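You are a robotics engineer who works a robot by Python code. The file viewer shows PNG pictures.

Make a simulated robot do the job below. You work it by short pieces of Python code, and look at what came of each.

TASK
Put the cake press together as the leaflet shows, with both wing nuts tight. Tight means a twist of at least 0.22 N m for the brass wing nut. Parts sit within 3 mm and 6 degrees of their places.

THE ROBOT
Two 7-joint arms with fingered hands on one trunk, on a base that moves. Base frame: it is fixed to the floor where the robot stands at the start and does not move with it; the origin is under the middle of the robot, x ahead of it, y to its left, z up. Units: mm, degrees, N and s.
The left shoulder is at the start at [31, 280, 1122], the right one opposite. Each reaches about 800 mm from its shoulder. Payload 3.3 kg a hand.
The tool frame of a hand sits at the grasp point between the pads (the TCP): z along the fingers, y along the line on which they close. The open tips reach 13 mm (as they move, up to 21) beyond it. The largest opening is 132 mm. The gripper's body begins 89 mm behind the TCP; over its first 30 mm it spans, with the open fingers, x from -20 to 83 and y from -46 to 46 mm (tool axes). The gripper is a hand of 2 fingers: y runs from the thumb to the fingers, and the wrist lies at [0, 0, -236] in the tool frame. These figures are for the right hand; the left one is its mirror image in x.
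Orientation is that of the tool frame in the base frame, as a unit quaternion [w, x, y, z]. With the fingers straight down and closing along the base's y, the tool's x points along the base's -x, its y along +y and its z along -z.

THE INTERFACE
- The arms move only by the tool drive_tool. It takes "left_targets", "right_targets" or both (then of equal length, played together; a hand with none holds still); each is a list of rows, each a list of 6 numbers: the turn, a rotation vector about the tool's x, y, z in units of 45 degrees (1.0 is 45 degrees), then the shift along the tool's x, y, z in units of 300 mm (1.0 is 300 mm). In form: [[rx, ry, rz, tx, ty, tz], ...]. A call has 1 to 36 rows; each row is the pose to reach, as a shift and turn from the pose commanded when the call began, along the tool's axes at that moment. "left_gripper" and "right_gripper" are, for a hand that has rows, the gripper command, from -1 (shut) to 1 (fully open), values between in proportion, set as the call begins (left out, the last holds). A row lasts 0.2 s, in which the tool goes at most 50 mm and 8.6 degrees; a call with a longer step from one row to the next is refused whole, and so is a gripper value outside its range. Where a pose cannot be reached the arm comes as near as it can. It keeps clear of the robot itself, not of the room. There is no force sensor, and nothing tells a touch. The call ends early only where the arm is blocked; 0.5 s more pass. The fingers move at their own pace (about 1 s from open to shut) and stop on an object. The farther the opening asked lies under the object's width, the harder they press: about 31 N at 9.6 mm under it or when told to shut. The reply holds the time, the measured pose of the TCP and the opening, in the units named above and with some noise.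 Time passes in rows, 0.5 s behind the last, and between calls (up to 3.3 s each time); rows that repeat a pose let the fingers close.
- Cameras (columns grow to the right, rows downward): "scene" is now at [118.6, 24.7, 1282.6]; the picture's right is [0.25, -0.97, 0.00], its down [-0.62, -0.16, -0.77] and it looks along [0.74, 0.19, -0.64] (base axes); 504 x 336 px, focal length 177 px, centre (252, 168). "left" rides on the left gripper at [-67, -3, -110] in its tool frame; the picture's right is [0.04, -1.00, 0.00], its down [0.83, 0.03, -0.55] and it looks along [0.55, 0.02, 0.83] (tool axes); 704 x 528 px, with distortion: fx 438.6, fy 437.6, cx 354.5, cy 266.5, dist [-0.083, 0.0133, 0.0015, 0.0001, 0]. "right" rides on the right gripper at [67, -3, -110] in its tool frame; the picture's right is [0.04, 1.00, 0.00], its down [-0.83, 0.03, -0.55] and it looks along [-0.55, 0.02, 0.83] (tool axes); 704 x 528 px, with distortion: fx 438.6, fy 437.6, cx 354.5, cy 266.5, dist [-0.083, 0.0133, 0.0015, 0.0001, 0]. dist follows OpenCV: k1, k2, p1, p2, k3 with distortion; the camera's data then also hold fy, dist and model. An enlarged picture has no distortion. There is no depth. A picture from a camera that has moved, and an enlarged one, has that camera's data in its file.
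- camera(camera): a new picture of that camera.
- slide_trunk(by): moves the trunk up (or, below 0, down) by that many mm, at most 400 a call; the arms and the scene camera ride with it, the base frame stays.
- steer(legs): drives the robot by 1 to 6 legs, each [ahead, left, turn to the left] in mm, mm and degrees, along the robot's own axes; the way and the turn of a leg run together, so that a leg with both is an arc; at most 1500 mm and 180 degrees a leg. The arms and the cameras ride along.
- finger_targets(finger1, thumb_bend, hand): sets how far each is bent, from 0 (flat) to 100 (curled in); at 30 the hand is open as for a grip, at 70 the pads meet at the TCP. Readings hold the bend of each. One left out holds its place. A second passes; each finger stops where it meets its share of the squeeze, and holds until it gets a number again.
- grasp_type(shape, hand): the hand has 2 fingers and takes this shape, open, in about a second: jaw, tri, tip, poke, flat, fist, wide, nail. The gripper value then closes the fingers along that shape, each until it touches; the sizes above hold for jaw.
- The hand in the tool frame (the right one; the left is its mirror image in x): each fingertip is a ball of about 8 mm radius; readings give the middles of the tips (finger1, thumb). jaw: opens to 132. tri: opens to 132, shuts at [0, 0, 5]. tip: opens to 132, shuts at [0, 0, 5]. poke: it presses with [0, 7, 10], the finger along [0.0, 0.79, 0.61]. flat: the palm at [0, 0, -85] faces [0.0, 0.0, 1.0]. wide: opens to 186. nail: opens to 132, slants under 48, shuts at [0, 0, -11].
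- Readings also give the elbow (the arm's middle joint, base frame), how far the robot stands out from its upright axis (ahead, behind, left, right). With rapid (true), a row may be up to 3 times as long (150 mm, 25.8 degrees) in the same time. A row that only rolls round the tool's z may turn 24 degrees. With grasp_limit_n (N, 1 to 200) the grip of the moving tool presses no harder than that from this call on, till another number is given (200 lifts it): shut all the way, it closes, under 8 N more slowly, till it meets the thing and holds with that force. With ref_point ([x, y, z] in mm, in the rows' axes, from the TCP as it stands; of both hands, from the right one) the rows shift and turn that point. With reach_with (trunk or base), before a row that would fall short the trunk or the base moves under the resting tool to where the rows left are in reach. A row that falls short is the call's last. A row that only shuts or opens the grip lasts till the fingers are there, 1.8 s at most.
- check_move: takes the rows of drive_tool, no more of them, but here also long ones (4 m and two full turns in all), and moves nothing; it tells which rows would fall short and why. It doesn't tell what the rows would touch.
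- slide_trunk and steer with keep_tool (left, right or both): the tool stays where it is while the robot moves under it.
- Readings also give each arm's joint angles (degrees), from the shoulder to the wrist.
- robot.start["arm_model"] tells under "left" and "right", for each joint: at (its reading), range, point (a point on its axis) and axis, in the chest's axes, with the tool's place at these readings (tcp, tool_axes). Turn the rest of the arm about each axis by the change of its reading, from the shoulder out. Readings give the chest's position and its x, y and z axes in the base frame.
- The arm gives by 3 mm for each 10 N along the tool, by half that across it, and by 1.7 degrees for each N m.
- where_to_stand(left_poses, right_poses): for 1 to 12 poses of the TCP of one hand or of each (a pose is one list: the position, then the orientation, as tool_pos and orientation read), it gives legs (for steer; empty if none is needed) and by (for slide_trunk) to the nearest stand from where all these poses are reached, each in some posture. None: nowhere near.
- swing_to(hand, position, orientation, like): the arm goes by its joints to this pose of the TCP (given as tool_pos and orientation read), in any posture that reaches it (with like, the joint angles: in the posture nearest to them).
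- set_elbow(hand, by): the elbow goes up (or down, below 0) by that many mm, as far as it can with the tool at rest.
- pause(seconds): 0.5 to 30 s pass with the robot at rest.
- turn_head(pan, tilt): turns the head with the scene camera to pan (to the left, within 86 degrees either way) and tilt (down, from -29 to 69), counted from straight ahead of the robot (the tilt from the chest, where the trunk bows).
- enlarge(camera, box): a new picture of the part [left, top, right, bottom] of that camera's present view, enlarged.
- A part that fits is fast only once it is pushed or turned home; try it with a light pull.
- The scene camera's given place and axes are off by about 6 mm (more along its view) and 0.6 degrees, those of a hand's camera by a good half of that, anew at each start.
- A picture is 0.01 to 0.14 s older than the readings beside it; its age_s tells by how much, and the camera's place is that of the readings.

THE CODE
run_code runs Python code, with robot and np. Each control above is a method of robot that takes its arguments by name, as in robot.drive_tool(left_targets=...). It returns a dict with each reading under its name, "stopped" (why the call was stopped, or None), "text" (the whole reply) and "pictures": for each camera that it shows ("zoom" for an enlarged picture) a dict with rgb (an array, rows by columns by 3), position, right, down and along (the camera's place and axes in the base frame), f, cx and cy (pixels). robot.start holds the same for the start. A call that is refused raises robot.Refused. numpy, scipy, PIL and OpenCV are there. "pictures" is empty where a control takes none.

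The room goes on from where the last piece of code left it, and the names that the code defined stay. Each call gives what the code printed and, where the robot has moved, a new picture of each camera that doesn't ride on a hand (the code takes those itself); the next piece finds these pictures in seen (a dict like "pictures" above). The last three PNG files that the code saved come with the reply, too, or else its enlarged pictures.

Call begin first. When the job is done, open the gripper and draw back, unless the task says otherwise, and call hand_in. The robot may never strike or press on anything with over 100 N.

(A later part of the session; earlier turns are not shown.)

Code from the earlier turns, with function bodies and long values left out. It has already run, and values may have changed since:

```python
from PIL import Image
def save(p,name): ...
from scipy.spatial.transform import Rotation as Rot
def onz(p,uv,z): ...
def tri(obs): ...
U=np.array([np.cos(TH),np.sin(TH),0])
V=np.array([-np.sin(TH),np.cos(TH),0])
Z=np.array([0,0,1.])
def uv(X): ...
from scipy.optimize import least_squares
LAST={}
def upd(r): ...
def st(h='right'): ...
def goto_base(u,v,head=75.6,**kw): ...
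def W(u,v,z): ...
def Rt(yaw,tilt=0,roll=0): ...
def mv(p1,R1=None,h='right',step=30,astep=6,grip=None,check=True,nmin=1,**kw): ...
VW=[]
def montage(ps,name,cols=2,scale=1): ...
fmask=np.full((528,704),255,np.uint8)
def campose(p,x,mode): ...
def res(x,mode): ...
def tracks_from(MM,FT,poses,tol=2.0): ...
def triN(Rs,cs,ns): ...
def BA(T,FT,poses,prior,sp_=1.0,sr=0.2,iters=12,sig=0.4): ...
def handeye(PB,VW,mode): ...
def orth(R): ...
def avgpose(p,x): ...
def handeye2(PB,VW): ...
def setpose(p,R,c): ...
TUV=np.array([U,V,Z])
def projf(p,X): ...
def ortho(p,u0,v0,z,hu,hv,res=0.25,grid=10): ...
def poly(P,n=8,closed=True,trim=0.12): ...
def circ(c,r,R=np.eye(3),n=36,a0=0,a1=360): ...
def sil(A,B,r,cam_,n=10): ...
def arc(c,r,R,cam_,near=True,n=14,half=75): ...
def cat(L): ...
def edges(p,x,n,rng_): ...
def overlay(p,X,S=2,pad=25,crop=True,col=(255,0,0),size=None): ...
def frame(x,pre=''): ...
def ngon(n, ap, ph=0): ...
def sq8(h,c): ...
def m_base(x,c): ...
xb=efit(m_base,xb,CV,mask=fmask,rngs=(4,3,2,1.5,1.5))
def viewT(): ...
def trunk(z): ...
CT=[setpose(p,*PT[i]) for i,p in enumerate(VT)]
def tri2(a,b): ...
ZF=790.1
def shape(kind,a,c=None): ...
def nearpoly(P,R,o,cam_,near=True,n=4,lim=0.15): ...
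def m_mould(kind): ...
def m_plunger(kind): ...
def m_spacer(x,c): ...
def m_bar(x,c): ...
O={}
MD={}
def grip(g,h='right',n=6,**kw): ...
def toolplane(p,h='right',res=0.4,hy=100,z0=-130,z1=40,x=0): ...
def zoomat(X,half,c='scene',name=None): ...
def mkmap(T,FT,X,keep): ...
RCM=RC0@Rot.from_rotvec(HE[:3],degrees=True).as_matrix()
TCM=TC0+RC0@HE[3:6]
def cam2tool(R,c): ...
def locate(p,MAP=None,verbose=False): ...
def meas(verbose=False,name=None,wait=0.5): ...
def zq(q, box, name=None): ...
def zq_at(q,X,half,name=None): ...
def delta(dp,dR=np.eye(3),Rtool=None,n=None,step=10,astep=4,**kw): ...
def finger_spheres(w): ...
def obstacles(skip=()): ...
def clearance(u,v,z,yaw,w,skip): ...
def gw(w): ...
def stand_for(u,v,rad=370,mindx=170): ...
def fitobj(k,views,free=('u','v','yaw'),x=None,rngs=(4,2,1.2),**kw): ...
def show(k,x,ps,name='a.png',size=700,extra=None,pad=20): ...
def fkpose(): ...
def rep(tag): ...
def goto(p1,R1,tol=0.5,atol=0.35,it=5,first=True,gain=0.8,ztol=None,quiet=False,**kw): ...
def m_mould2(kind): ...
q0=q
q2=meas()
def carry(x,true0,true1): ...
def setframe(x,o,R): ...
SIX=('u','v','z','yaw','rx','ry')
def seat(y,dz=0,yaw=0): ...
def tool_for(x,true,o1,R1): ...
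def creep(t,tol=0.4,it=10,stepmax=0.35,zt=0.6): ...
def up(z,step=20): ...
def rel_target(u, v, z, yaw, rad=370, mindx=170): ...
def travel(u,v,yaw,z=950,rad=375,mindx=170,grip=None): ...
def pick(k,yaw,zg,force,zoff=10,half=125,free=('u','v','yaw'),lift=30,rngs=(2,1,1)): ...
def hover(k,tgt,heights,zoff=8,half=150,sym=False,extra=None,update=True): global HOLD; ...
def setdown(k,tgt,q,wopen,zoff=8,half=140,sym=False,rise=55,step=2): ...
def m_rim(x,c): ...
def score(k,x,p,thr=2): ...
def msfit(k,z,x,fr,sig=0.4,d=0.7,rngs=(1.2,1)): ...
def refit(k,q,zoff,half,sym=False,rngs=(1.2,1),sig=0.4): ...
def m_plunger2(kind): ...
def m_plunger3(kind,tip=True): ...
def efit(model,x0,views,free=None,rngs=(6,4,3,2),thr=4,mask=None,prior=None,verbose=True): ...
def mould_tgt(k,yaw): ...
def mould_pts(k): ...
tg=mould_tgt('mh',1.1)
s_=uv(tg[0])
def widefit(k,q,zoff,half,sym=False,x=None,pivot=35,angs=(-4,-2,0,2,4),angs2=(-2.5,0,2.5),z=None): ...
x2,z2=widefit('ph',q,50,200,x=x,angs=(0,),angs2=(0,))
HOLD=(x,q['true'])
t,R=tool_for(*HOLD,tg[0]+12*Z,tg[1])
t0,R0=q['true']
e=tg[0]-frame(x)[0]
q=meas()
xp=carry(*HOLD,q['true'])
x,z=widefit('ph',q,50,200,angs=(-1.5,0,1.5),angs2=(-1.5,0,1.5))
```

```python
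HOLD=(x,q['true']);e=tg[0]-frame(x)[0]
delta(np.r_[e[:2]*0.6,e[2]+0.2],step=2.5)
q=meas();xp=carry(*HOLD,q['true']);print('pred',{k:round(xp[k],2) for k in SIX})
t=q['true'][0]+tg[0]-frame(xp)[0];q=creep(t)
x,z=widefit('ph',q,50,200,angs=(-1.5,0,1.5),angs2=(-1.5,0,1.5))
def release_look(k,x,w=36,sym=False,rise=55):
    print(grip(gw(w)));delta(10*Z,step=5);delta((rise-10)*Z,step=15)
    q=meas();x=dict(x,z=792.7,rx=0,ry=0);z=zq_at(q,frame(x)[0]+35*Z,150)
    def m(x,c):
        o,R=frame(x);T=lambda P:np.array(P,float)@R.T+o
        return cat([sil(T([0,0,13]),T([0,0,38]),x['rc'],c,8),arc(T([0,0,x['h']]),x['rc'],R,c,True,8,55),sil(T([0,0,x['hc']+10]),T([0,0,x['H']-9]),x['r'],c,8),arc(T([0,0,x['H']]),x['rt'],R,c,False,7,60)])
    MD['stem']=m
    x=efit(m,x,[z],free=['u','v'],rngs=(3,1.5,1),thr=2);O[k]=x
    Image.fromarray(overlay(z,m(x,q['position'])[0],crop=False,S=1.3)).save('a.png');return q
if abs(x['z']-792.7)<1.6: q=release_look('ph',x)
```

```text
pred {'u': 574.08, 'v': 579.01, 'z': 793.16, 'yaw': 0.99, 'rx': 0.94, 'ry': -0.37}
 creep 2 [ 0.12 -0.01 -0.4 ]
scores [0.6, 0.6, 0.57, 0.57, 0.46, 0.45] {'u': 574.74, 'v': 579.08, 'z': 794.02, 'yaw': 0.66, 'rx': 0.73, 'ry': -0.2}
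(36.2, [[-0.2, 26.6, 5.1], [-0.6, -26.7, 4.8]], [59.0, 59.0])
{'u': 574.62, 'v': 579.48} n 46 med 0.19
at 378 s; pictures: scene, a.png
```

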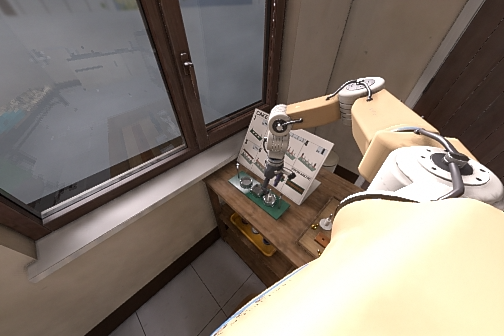

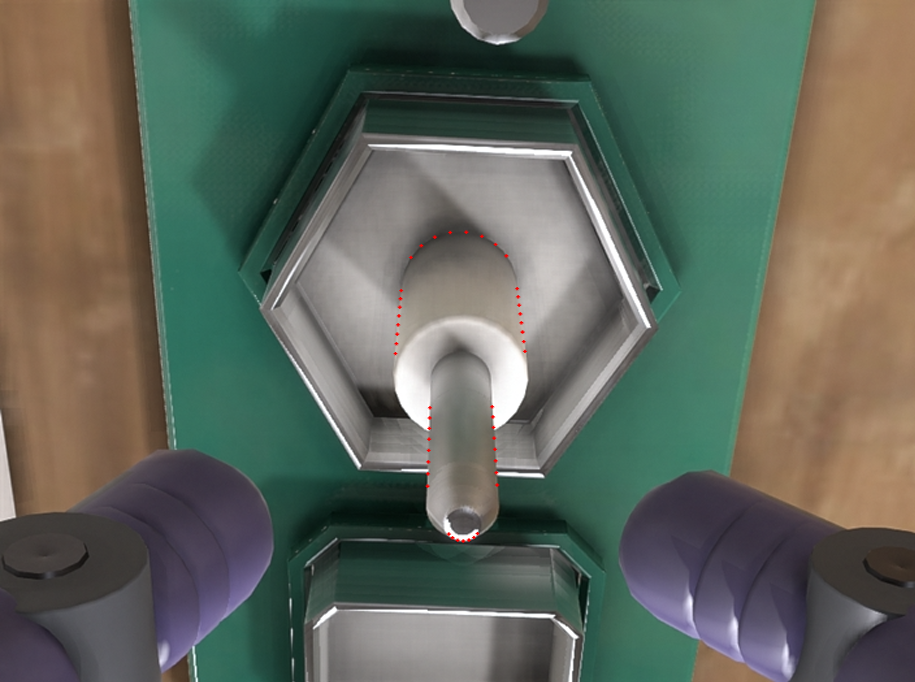

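```python
def plunger_pick(k,kind,yaw,force=16):
    global HOLD
    o=O[k];print(clearance(o['u'],o['v'],831,yaw,36,[k]))
    travel(o['u'],o['v'],yaw,mindx=190,grip=gw(36))
    q=goto(W(o['u'],o['v'],900),Rt(yaw),tol=1,quiet=True);za=zq_at(q,frame(o)[0]+30*Z,120)
    q=goto(W(o['u'],o['v'],860),Rt(yaw),tol=1,step=12,quiet=True);zb=zq_at(q,frame(o)[0]+30*Z,170)
    O[k].update(h=9.56);MD[k]=m_plunger2(kind)
    x=fitobj(k,[za,zb],free=('u','v','yaw','a'),rngs=(2,1,1),thr=2);O[k]=dict(x,hb=2.33,hc=43.84,H=84.05,rt=1.8)
    show(k,x,[za,zb],'b.png',size=500);MD[k]=m_plunger3(kind)
    HOLD=pick(k,yaw,830,force,zoff=42,half=215)
plunger_pick('ps','sq',70.6)
```

```text
(16.1, 'rib')
base [135.4  -93.46] 75.7
right p [731.8 -55.3 948.3] uv [722.56 128.43 948.3 ] z-axis [-0.  0. -1.] w 36.5 q [104.8, 96.8, -109.7, 99.5, -84.7, -2.5, 22.4] base [108.0, -123.7, 75.7]
 err [-0.74  0.62  0.18] [-0.05  0.13 -0.07] inl 62
 err [ 0.65 -0.11 -0.21] [-0.03  0.09 -0.1 ] inl 34
{'u': 723.7, 'v': 131.54, 'yaw': -19.75, 'a': 20.85} n 162 med 0.26
 err [-0.02 -0.49  0.19] [ 0.08 -0.03 -0.07] inl 23
(15.1, [[0.1, 13.4, 5.3], [-0.3, -13.9, 4.0]], [67.0, 66.0])
{'u': 723.46, 'v': 131.98, 'yaw': -19.13} n 74 med 0.33
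{'u': 723.12, 'v': 131.1, 'z': 820.51, 'yaw': -19.13, 'rx': -0.09, 'ry': -0.03}
{'u': 723.25, 'v': 130.91, 'z': 820.8, 'yaw': -19.98, 'rx': -0.02, 'ry': -0.27} n 71 med 0.15
width 15.1 [[0.1, 13.4, 5.3], [-0.3, -13.9, 4.0]]
at 398 s; pictures: scene, b.png, a.png
```

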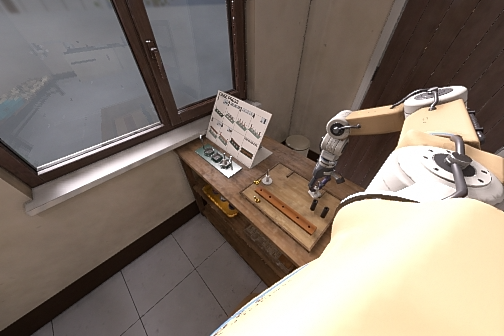

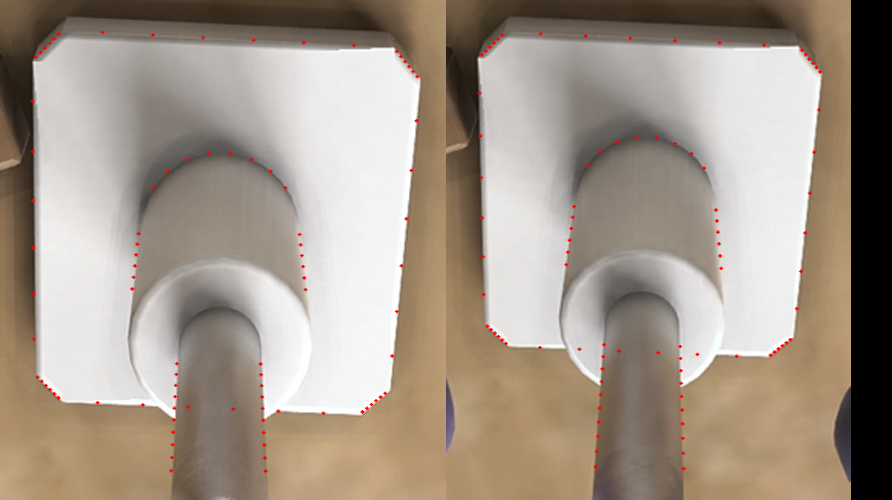

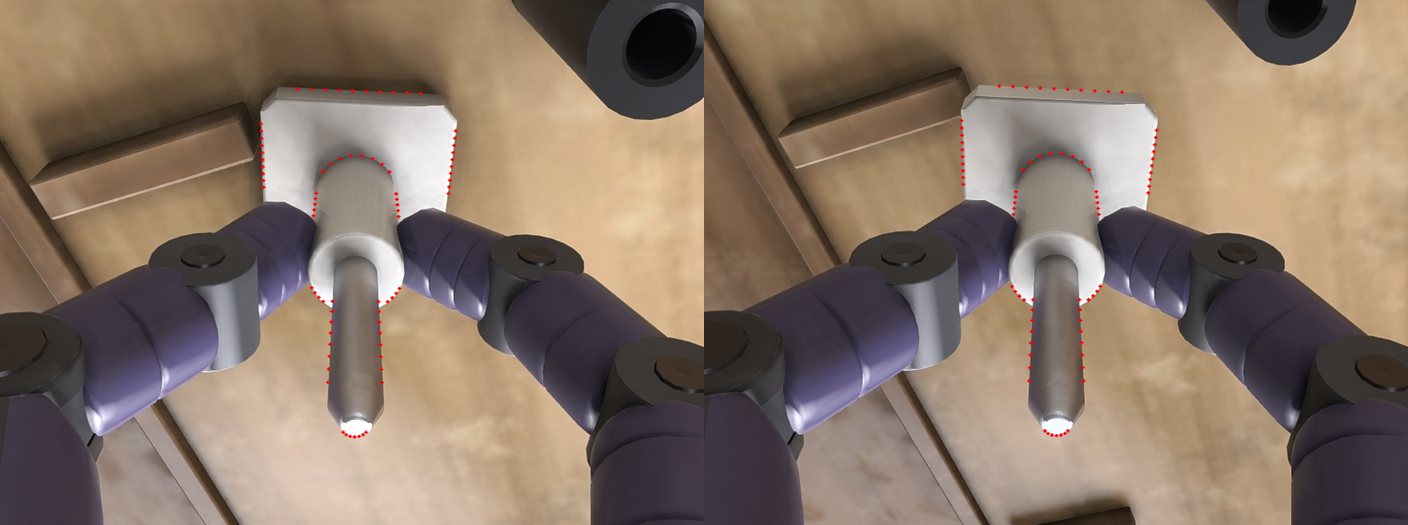

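```python
def hover2(k,tgt,heights,zoff=50,half=200,sym=False,extra=None,pivot=35):
    global HOLD
    ims=[]
    for h in heights:
        t,R=tool_for(*HOLD,tgt[0]+h*Z,tgt[1])
        q=goto(t,R,step=12,tol=0.9,it=2,quiet=True)
        x,z=widefit(k,q,zoff,half,sym,angs=(-3,-1.5,0,1.5,3),angs2=(-1.5,0,1.5),pivot=pivot);HOLD=(x,q['true'])
        print(LAST['right_fingertips'],LAST['right_width'])
        X=MD[k](x,q['position'])[0]
        if extra is not None: X=np.r_[X,extra(q['position'])]
        ims.append(overlay(z,X,crop=False,S=1))
    t,R=tool_for(*HOLD,tgt[0]+h*Z,tgt[1]);print('to do',uv(t-q['true'][0]),uv(Rot.from_matrix(R@q['true'][1].T).as_rotvec(degrees=True)))
    print('target',uv(tgt[0]));montage(ims,'a.png');return q
O['ms'].update(u=573.25,v=654.4)
tg=mould_tgt('ms',0.8);tg=(tg[0]-0.25*V,tg[1]);s_=uv(tg[0])
up(965);mv(W(573,250,965),Rt(91));goto_base(135,s_[1]-345);st()
q=hover2('ps',tg,[60,27],extra=mould_pts('ms'))
```

```text
base [131.98 307.07] 76.3
right p [712.5 489.6 968.4] uv [568.36 651.41 968.4 ] z-axis [-0.  0. -1.] w 15.0 q [124.6, 56.9, -148.0, 107.7, -57.7, 8.7, 43.4] base [204.2, 264.6, 76.3]
 err [ 0.09 -0.03  0.23] [ 0.11 -0.23  0.09] inl 260
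scores [0.71, 0.7, 0.7, 0.56, 0.52, 0.45] {'u': 572.1, 'v': 654.63, 'z': 851.89, 'yaw': 0.23, 'rx': 0.05, 'ry': 1.27}
[[-0.1, 14.8, 5.6], [-0.7, -15.1, 5.8]] 14.1
 err [0.29 0.3  0.86] [-0.01  0.29 -0.01] inl 181
scores [0.74, 0.63, 0.52, 0.5, 0.47, 0.46] {'u': 573.71, 'v': 653.78, 'z': 818.83, 'yaw': 0.73, 'rx': 0.26, 'ry': -2.0}
[[-0.1, 14.8, 5.6], [-0.6, -13.7, 3.8]] 13.5
to do [0.93 0.57 0.86] [-0.29  2.    0.06]
target [573.25 654.15 792.7 ]
at 411 s; pictures: scene, a.png
```

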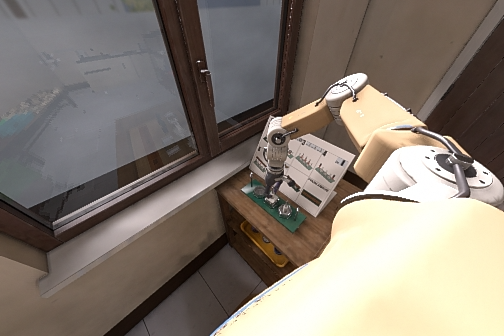

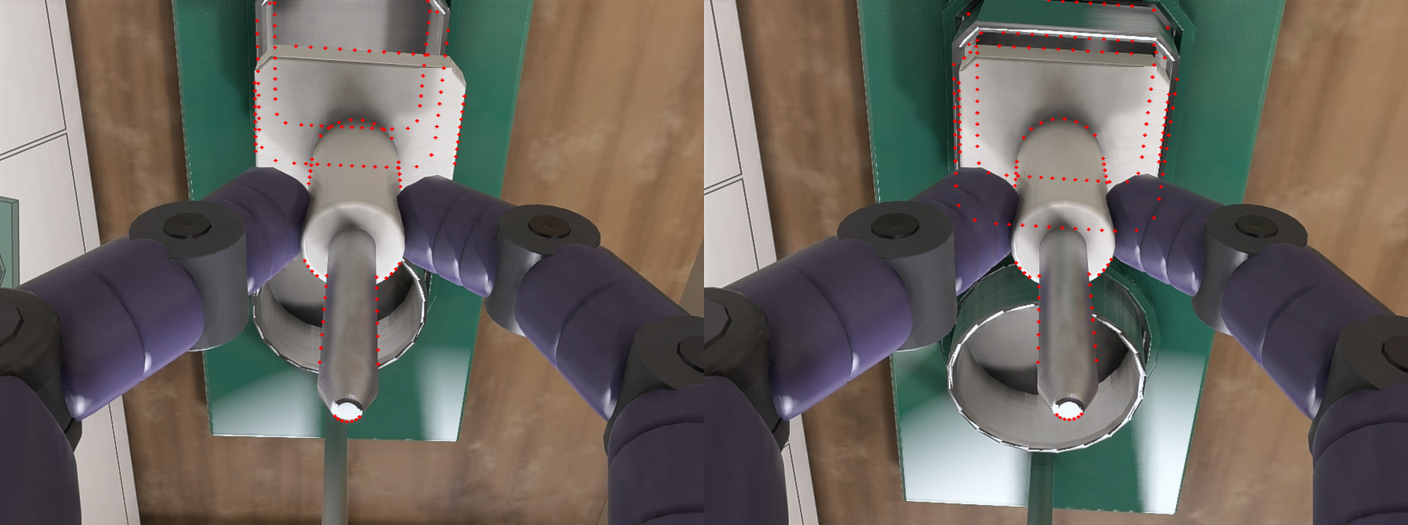

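```python
def plunger_in(k,tg,sym=False):
    global HOLD
    q=meas();x,z=widefit(k,q,50,200,sym,angs=(-2,0,2),angs2=(-1.5,0,1.5));HOLD=(x,q['true'])
    e=tg[0]-frame(x)[0]
    if np.hypot(*e[:2])>1.0:
        q=creep(q['true'][0]+np.r_[e[:2],0]);x,z=widefit(k,q,50,200,sym,angs=(-2,0,2),angs2=(-1.5,0,1.5));HOLD=(x,q['true']);e=tg[0]-frame(x)[0]
    delta(np.r_[e[:2]*0.5,e[2]+13],step=2.5)
    q=meas();xp=carry(*HOLD,q['true']);print('pred',{k:round(xp[k],2) for k in SIX})
    x,z=widefit(k,q,50,200,sym,angs=(-2,0,2),angs2=(-1.5,0,1.5))
    Image.fromarray(overlay(z,MD[k](x,q['position'])[0],crop=False,S=1)).save('b.png')
    if abs(x['z']-805.7)>2.5 or max(abs(x['rx']),abs(x['ry']))>4: print('CHECK');return q
    HOLD=(x,q['true']);e=tg[0]-frame(x)[0]
    delta(np.r_[e[:2]*0.5,e[2]+0.2],step=2.5)
    q=meas();xp=carry(*HOLD,q['true']);print('pred',{k:round(xp[k],2) for k in SIX})
    t=q['true'][0]+tg[0]-frame(xp)[0];q=creep(t)
    x,z=widefit(k,q,50,200,sym,angs=(-2,0,2),angs2=(-1.5,0,1.5))
    if abs(x['z']-792.7)<2: return release_look(k,x)
    print('NOT DOWN');save(z,'a.png');return q
q=plunger_in('ps',tg)
```

```text
scores [0.69, 0.68, 0.6, 0.48, 0.47, 0.47] {'u': 573.76, 'v': 653.72, 'z': 818.93, 'yaw': 0.73, 'rx': -0.05, 'ry': -2.0}
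pred {'u': 573.92, 'v': 654.94, 'z': 805.48, 'yaw': 0.72, 'rx': -0.04, 'ry': -2.01}
scores [0.7, 0.61, 0.54, 0.41, 0.4, 0.4] {'u': 574.03, 'v': 654.67, 'z': 805.58, 'yaw': 0.62, 'rx': -0.52, 'ry': -1.77}
pred {'u': 574.05, 'v': 654.22, 'z': 793.41, 'yaw': 0.62, 'rx': -0.53, 'ry': -1.75}
 creep 5 [-0.14 -0.33  0.05]
scores [0.66, 0.66, 0.47, 0.42, 0.4, 0.38] {'u': 572.58, 'v': 655.17, 'z': 792.82, 'yaw': 0.86, 'rx': 0.19, 'ry': -0.26}
(37.8, [[-0.3, 26.2, 4.6], [0.4, -27.0, 4.2]], [59.0, 59.0])
{'u': 572.63, 'v': 655.09} n 44 med 0.17
at 426 s; pictures: scene, b.png, a.png
```

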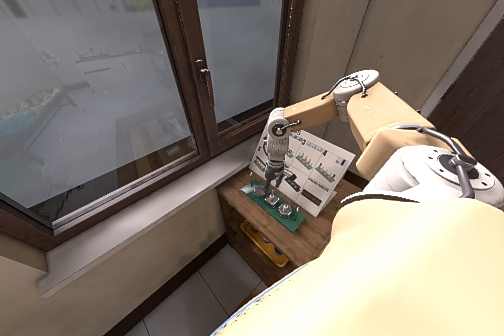

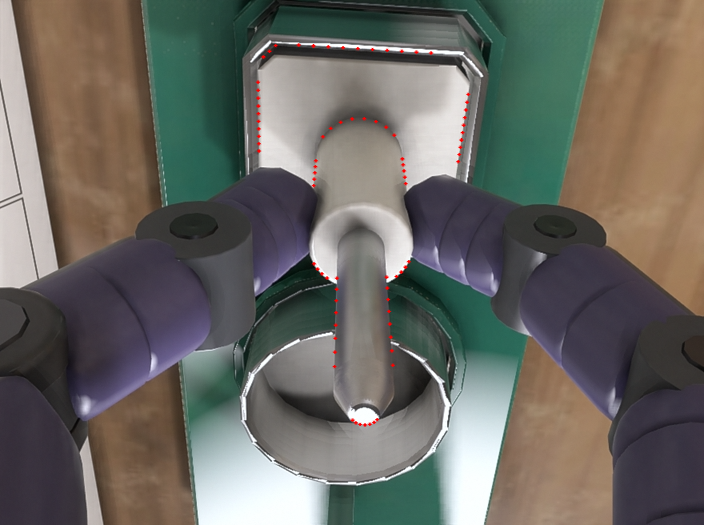

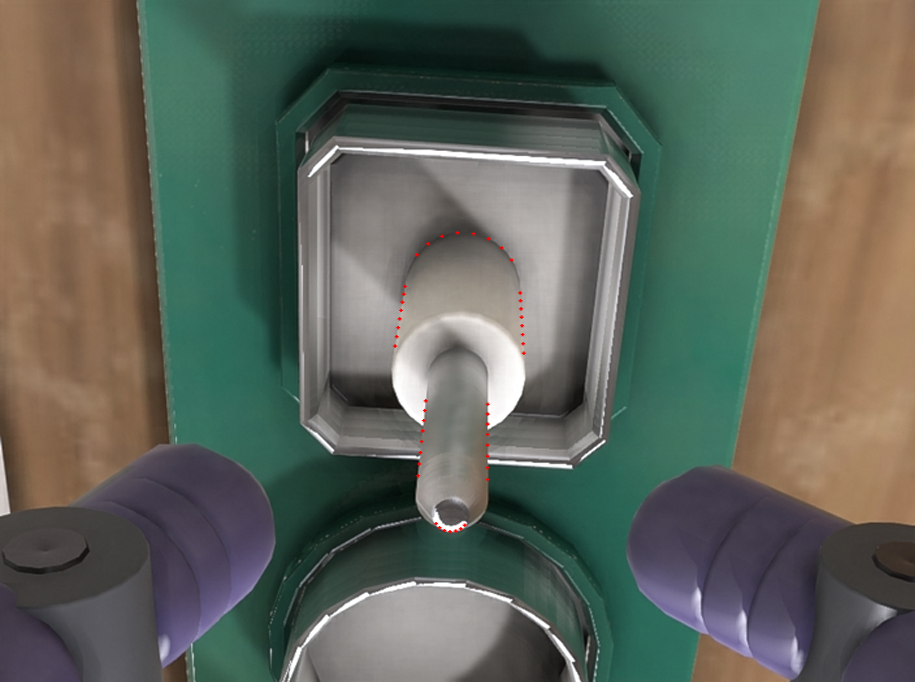

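```python
# facet phase of the round plunger from the survey views
best=[]
for y in (0,4.5,9,13.5):
    o=O['pr'];best.append(efit(m_rim,dict(u=o['u'],v=o['v'],z=ZF+9.5,yaw=y,a=24.3),CT,free=['u','v','yaw','a'],rngs=(1.2,1,1),mask=fmask))
```

```text
{'u': 639.06, 'v': 314.26, 'yaw': -0.03, 'a': 24.32} n 495 med 0.21
{'u': 639.05, 'v': 314.27, 'yaw': 1.13, 'a': 24.32} n 500 med 0.21
{'u': 639.07, 'v': 314.27, 'yaw': 9.19, 'a': 24.26} n 496 med 0.27
{'u': 639.07, 'v': 314.27, 'yaw': 16.9, 'a': 24.32} n 494 med 0.21
at 426 s; pictures: none, as the robot has not moved
```

```python
O['pr'].update(u=639.06,v=314.27,yaw=0,a=24.32)
plunger_pick('pr','rd',90,force=12)
```

```text
(16.2, 'bar')
base [134.77   1.46] 75.4
right p [696.3 145.1 949.2] uv [638.34 313.7  949.2 ] z-axis [-0.  0. -1.] w 37.9 q [104.5, 73.8, -119.4, 99.0, -73.6, 1.5, 24.1] base [131.0, -31.8, 75.4]
 err [-0.96  0.08  1.32] [-0.22  0.09  0.12] inl 105
 err [-0.43 -0.67 -0.19] [-0.02 -0.03 -0.31] inl 67
{'u': 638.98, 'v': 314.29, 'yaw': 1.06, 'a': 24.42} n 99 med 0.18
 err [0.29 0.6  0.19] [ 0.11 -0.03  0.17] inl 32
(0.0, [[0.4, 6.7, 4.8], [0.6, -4.4, 3.7]], [71.0, 70.0])
{'u': 638.79, 'v': 314.27, 'yaw': -2.26} n 17 med 0.25
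{'u': 638.64, 'v': 316.01, 'z': 819.12, 'yaw': -2.24, 'rx': -0.05, 'ry': 0.03}
{'u': 638.56, 'v': 315.4, 'z': 820.12, 'yaw': -2.69, 'rx': -0.32, 'ry': 0.25} n 30 med 0.18
width 0.0 [[0.4, 6.7, 4.8], [0.6, -4.4, 3.7]]
at 444 s; pictures: scene, b.png, a.png
```

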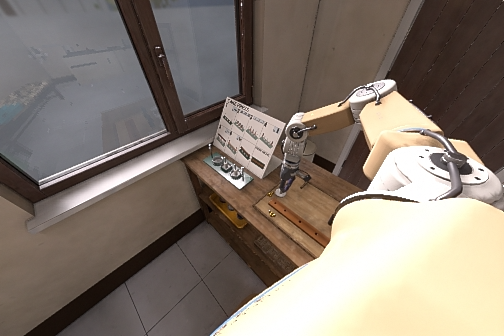

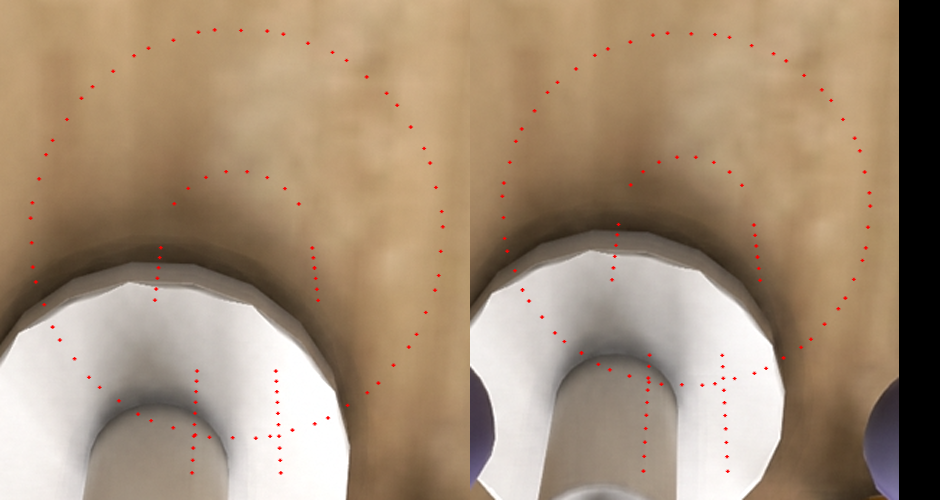

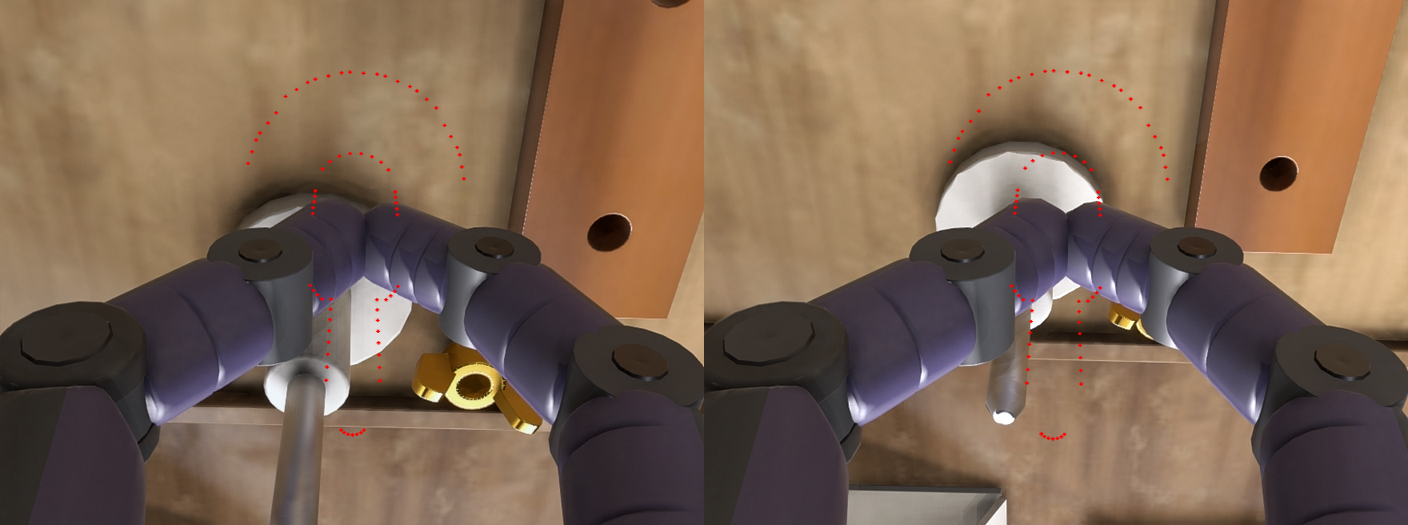

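```python
up(950);print(grip(gw(100)))
def fakecam(u,v,z,yaw):
    R=Rt(yaw);return setpose(VW[0],R@RCM,W(u,v,z)+R@TCM)
print('at hex plunger pick',uv(onz(fakecam(744.8,196.75,860,93.8),(482,402),799.6)))
print('at square mould pick',uv(onz(fakecam(656.4,166.3,840,86.1),(372,455),799.6)))
print('at round mould pick',uv(onz(fakecam(732.9,57.4,890,127),(214,469),799.6)))
V2=[]
for (u,v,z,yaw) in [(620,290,950,90),(590,330,950,20),(640,300,960,190)]:
    mv(W(u,v,z),Rt(yaw));V2.append(meas(True))
ims=[]
for p in V2:
    X=np.concatenate([MD[k](O[k],p['position'])[0] for k in('pr','bar','s1','s2')]);ims.append(overlay(p,X,crop=False,S=1))
montage(ims,'a.png')
```

```text
(99.9, [[0.1, 58.0, 5.3], [-0.9, -58.7, 4.4]], [40.0, 40.0])
at hex plunger pick [650.26 334.27 799.6 ]
at square mould pick [648.7  336.62 799.6 ]
at round mould pick [650.46 338.06 799.6 ]
loc 172 / 196 [ 0.01  0.02  0.01 -0.17  0.63 -0.86]
loc 135 / 158 [ 0.02  0.02  0.    0.19  0.17 -0.26]
loc 222 / 263 [-0.01 -0.    0.04  0.11  0.18 -0.25]
at 459 s; pictures: scene, a.png
```

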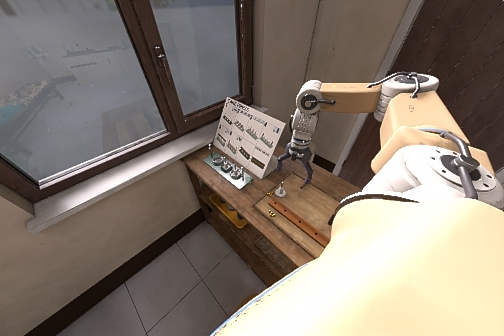

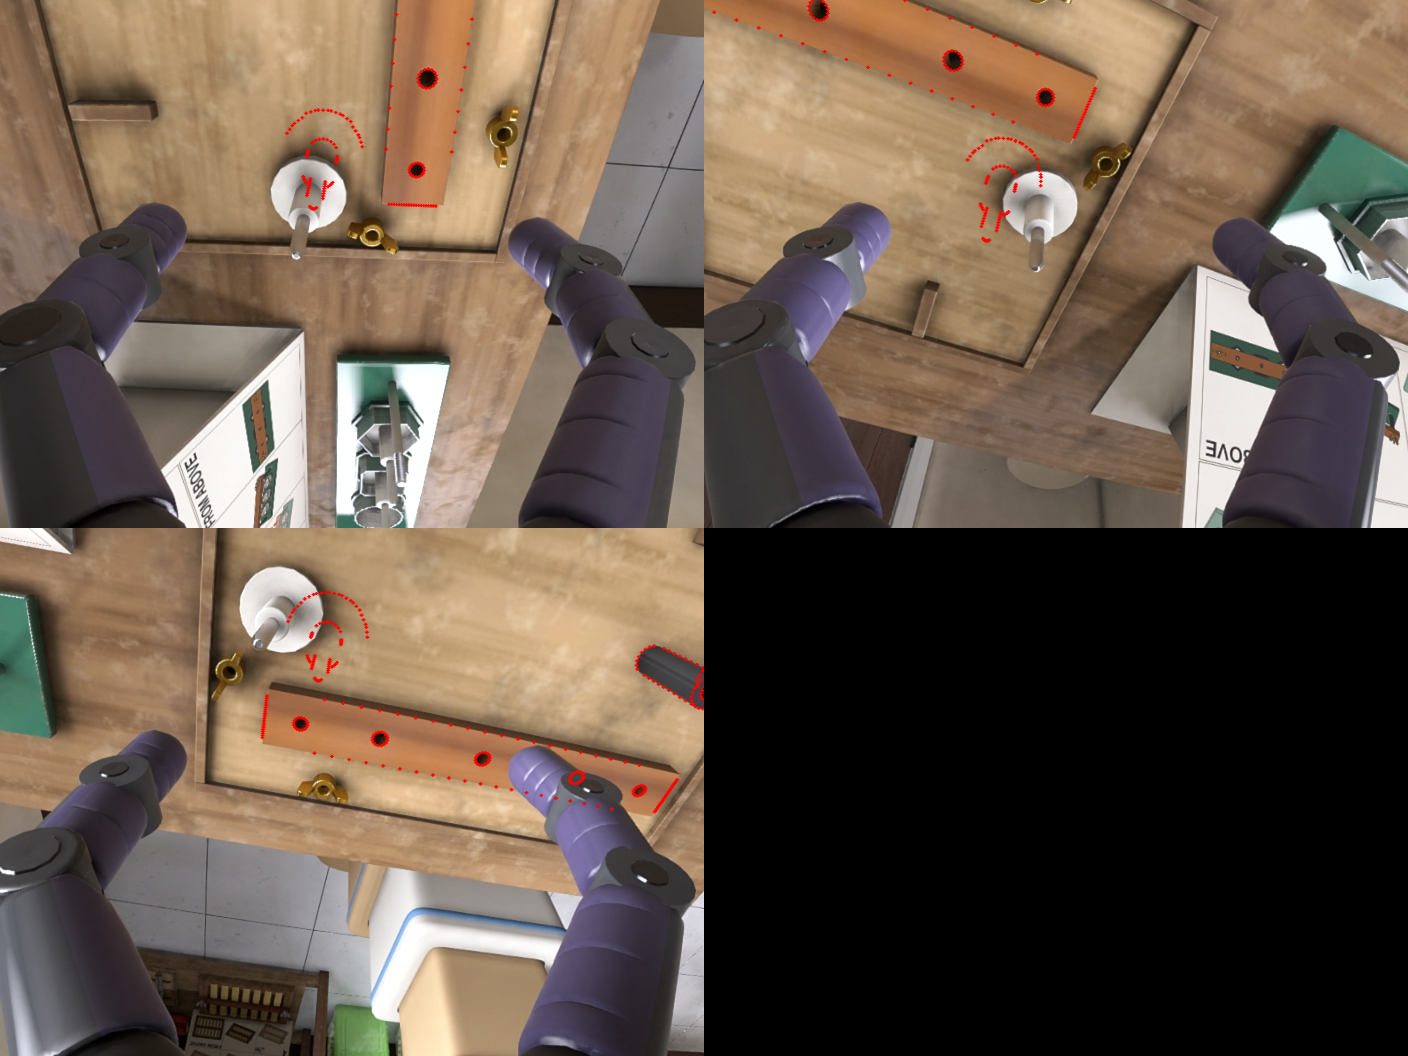

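```python
old=dict(O['pr'],u=639.06,v=314.27,yaw=0)
MD['pr']=m_plunger2('rd')
montage([overlay(p,MD['pr'](old,p['position'])[0],crop=False,S=1) for p in(q0,q2)],'b.png')
X,e=tri([(V2[0],(296,256)),(V2[1],(333,267)),(V2[2],(258,116))]);print(uv(X),e)
O['pr'].update(u=uv(X)[0],v=uv(X)[1],a=24.32)
c=[efit(MD['pr'],dict(O['pr'],yaw=y),V2,free=['u','v','yaw'],rngs=(2,1.2,1)) for y in(0,6,12)]
O['pr']=c[0];show('pr',c[0],V2[:2],size=450)
```

```text
[647.6  343.89 872.28] [0.5, 0.4, 0.6]
{'u': 647.95, 'v': 343.34, 'yaw': 0.53} n 288 med 0.2
{'u': 647.94, 'v': 343.33, 'yaw': 2.59} n 290 med 0.22
{'u': 647.96, 'v': 343.33, 'yaw': 15.64} n 285 med 0.21
at 459 s; pictures: b.png, a.png
```

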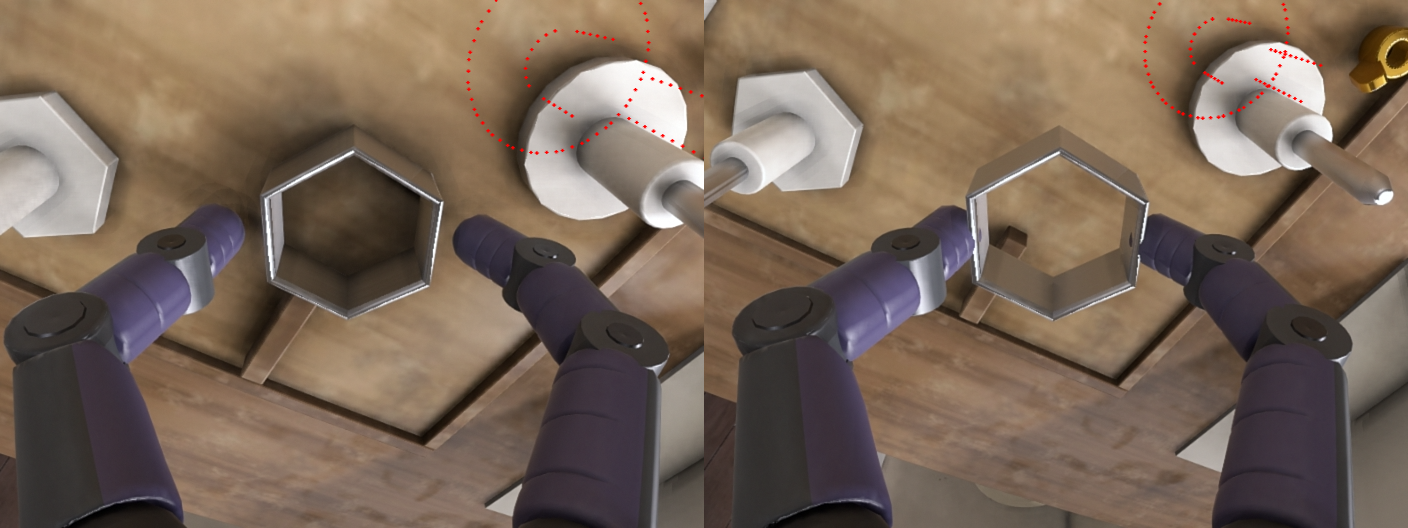

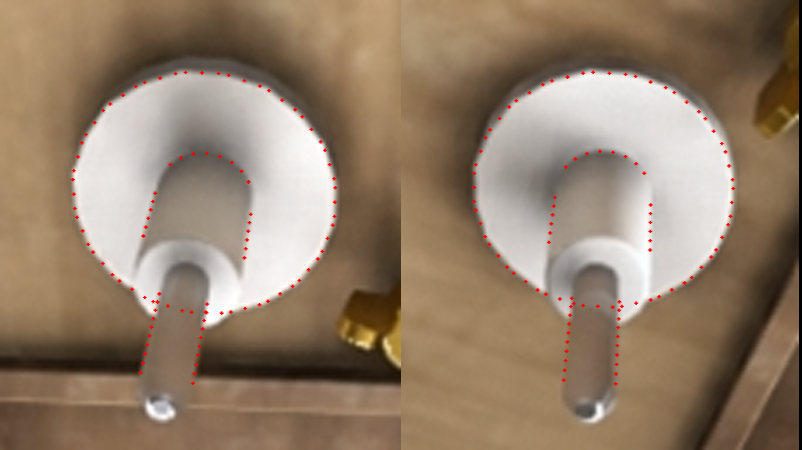

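```python
mv(W(648,343,950),Rt(90.5),grip=gw(36))
k='pr';o=O[k];yaw=90.5
q=goto(W(o['u'],o['v'],900),Rt(yaw),tol=1,quiet=True);za=zq_at(q,frame(o)[0]+30*Z,120)
x=fitobj(k,[za],free=('u','v','yaw'),rngs=(2,1,1),thr=2);print(score(k,x,za))
assert score(k,x,za)>0.45
q=goto(W(o['u'],o['v'],860),Rt(yaw),tol=1,step=12,quiet=True);zb=zq_at(q,frame(o)[0]+30*Z,170)
x=fitobj(k,[za,zb],free=('u','v','yaw','a'),rngs=(2,1,1),thr=2);O[k]=x
show(k,x,[za,zb],'b.png',size=500);MD[k]=m_plunger3('rd')
HOLD=pick(k,yaw,830,12,zoff=42,half=215)
```

```text
err [ 0.04 -0.12  0.03] [-0.26 -0.08  0.12] inl 70
{'u': 647.88, 'v': 343.35, 'yaw': 0.12} n 91 med 0.1
0.7676701316911089
 err [-0.26 -0.05  0.19] [ 0.13 -0.01 -0.13] inl 53
{'u': 647.88, 'v': 343.32, 'yaw': 0.12, 'a': 24.3} n 181 med 0.13
 err [-0.18  0.3  -0.31] [ 0.11 -0.01 -0.13] inl 38
(15.0, [[-0.8, 14.3, 4.1], [0.0, -14.1, 4.3]], [66.0, 66.0])
{'u': 647.92, 'v': 343.72, 'yaw': -0.14} n 53 med 0.16
{'u': 648.63, 'v': 344.42, 'z': 819.59, 'yaw': -0.12, 'rx': -0.02, 'ry': -0.01}
{'u': 648.66, 'v': 344.47, 'z': 819.43, 'yaw': 0.23, 'rx': -0.01, 'ry': -0.21} n 56 med 0.17
width 15.0 [[-0.8, 14.3, 4.1], [0.0, -14.1, 4.3]]
at 476 s; pictures: scene, b.png, a.png
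```

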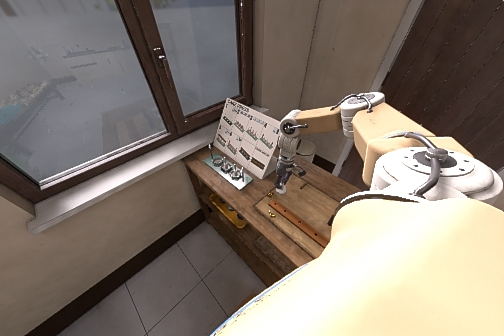

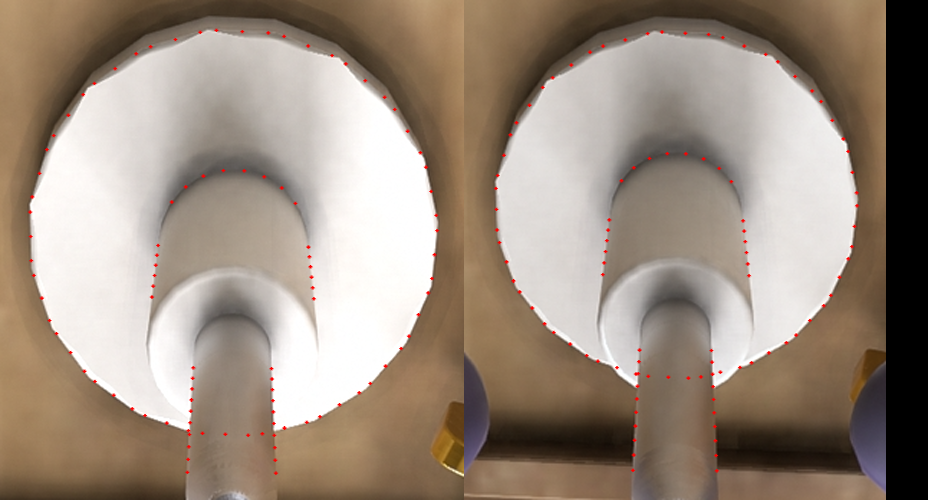

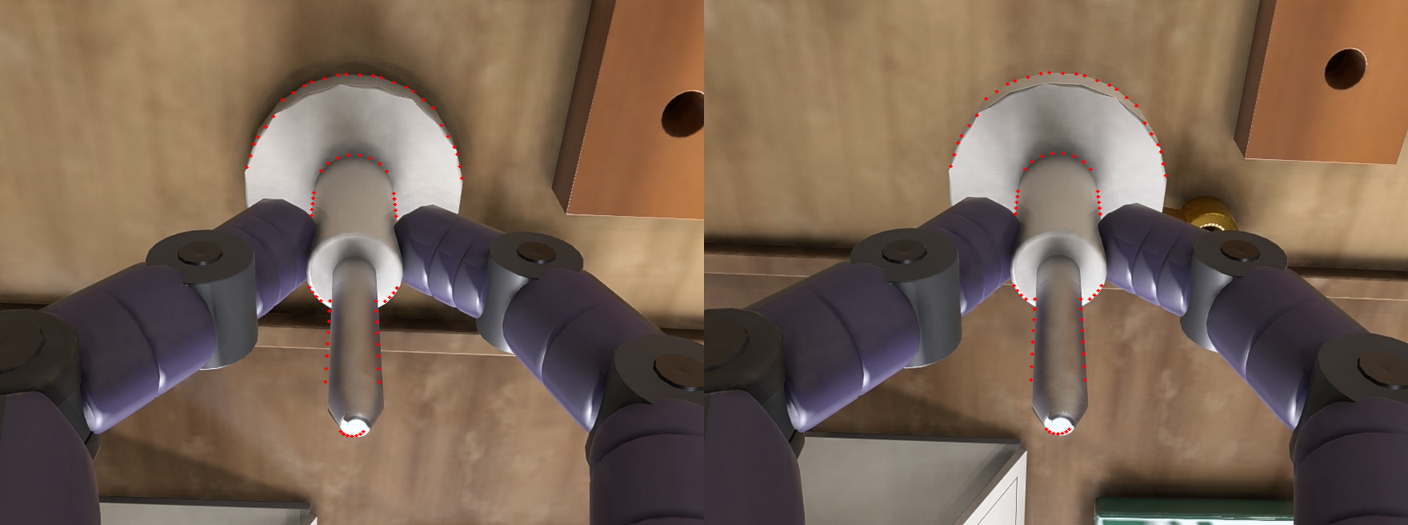

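```python
tg=mould_tgt('mr',1.0);tg=(tg[0]-0.2*U,tg[1]);s_=uv(tg[0])
up(965);mv(W(572,350,965),Rt(91));goto_base(135,s_[1]-345);st()
q=meas();print('base score',efit(m_base,xb,[q],free=['u','v','yaw'],rngs=(3,1.5,1))['u'])
q=hover2('pr',tg,[70,27],extra=mould_pts('mr'))
```

```text
base [135.46 381.58] 75.3
right p [736.1 564.9 964.3] uv [572.49 730.21 964.3 ] z-axis [-0. -0. -1.] w 15.0 q [85.7, 64.4, -91.3, 100.2, -84.8, -3.0, 34.6] base [226.1, 335.9, 75.3]
{'u': 573.23, 'v': 653.89, 'yaw': 1.08} n 83 med 0.27
base score 573.2313405624784
 err [-0.51 -0.57  0.85] [-0.41  0.19  0.16] inl 168
scores [0.64, 0.63, 0.58, 0.56, 0.56, 0.54] {'u': 572.7, 'v': 728.95, 'z': 862.26, 'yaw': 1.01, 'rx': -0.14, 'ry': -0.78}
[[-0.8, 14.3, 4.1], [0.0, -14.1, 4.3]] 15.0
 err [-0.15 -0.35  1.02] [-0.27 -0.1  -0.03] inl 147
scores [0.66, 0.62, 0.51, 0.44, 0.38, 0.34] {'u': 571.99, 'v': 728.61, 'z': 819.29, 'yaw': 0.99, 'rx': 0.97, 'ry': 0.17}
[[-0.8, 14.3, 4.1], [0.0, -14.1, 4.3]] 15.0
to do [-0.23  0.17  0.42] [-0.97 -0.18  0.01]
target [571.88 728.12 792.7 ]
at 488 s; pictures: scene, a.png
```

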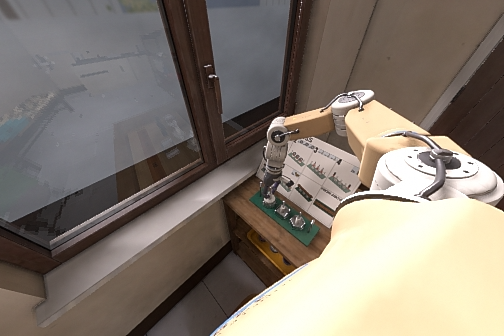

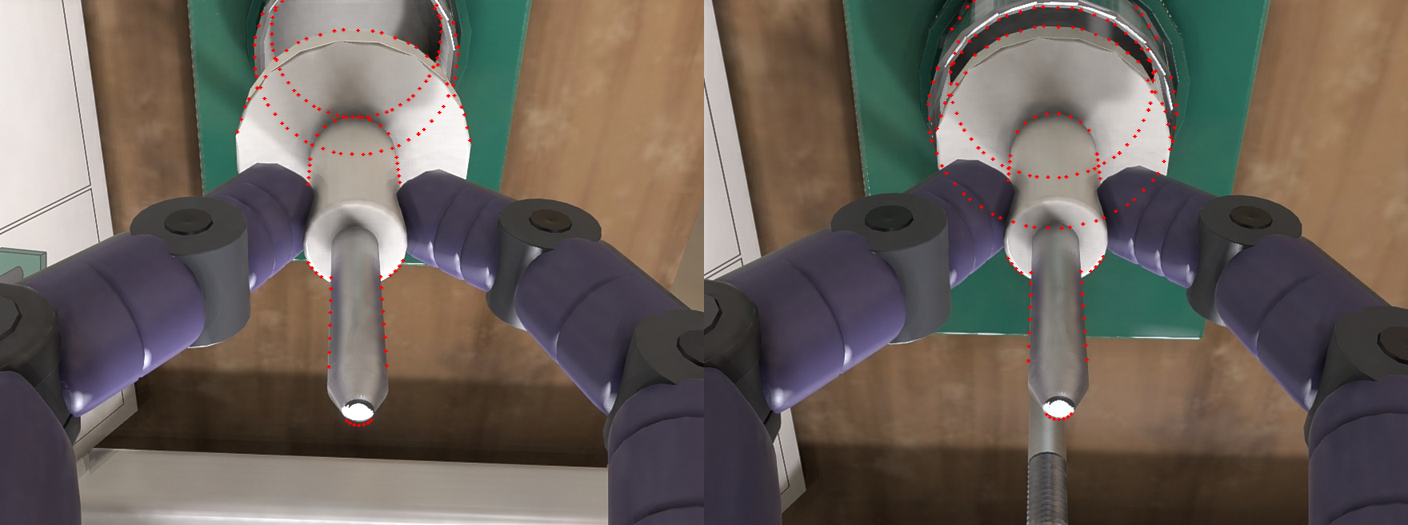

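```python
q=plunger_in('pr',tg)
def m_stem(x,c):
    o,R=frame(x);T=lambda P:np.array(P,float)@R.T+o
    return cat([sil(T([0,0,26]),T([0,0,40]),x['rc'],c,6),sil(T([0,0,x['hc']+10]),T([0,0,x['H']-9]),x['r'],c,8),arc(T([0,0,x['H']]),x['rt'],R,c,False,7,60)])
def survey_press(poses=((535,660,935,15),(560,600,935,70),(600,660,935,170),(560,720,935,235)),w=100):
    out=[]
    for (u,v,z,yaw) in poses:
        mv(W(u,v,z),Rt(yaw),grip=gw(w));out.append(meas())
    return out
up(935);VM=survey_press()
def rods(VM):
    for k,y in(('ph',-74.15),('ps',0),('pr',74.15)):
        x=efit(m_stem,O[k],VM,free=['u','v','z'],rngs=(2,1.2,1));print('   off',uv(frame(x)[0]-seat(y)[0]));O[k].update(u=x['u'],v=x['v'])
rods(VM)
montage([overlay(p,np.concatenate([m_stem(O[k],p['position'])[0] for k in('ph','ps','pr')]),crop=False,S=1) for p in VM],'b.png')
```

```text
scores [0.64, 0.63, 0.41, 0.31, 0.3, 0.28] {'u': 572.07, 'v': 728.65, 'z': 819.29, 'yaw': 0.96, 'rx': 1.06, 'ry': 0.12}
pred {'u': 572.28, 'v': 727.47, 'z': 805.67, 'yaw': 0.97, 'rx': 1.04, 'ry': 0.16}
scores [0.67, 0.51, 0.43, 0.43, 0.4, 0.38] {'u': 572.25, 'v': 727.62, 'z': 805.81, 'yaw': 1.6, 'rx': 1.24, 'ry': 0.17}
pred {'u': 571.63, 'v': 728.35, 'z': 793.35, 'yaw': 1.59, 'rx': 1.27, 'ry': 0.14}
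 creep 3 [ 0.01  0.04 -0.57]
scores [0.55, 0.52, 0.5, 0.37, 0.35, 0.33] {'u': 571.93, 'v': 727.67, 'z': 793.48, 'yaw': 1.19, 'rx': 0.62, 'ry': -0.0}
(36.5, [[0.7, 26.4, 5.6], [0.5, -25.7, 4.7]], [59.0, 59.0])
{'u': 571.73, 'v': 727.85} n 46 med 0.24
{'u': 574.7, 'v': 579.38, 'z': 792.12} n 131 med 0.15
   off [ 0.25 -0.3  -0.42]
{'u': 572.66, 'v': 654.95, 'z': 792.94} n 133 med 0.18
   off [-0.41  1.13  0.41]
{'u': 571.99, 'v': 727.8, 'z': 792.58} n 134 med 0.27
   off [ 0.3  -0.15  0.04]
at 515 s; pictures: scene, a.png, b.png
```

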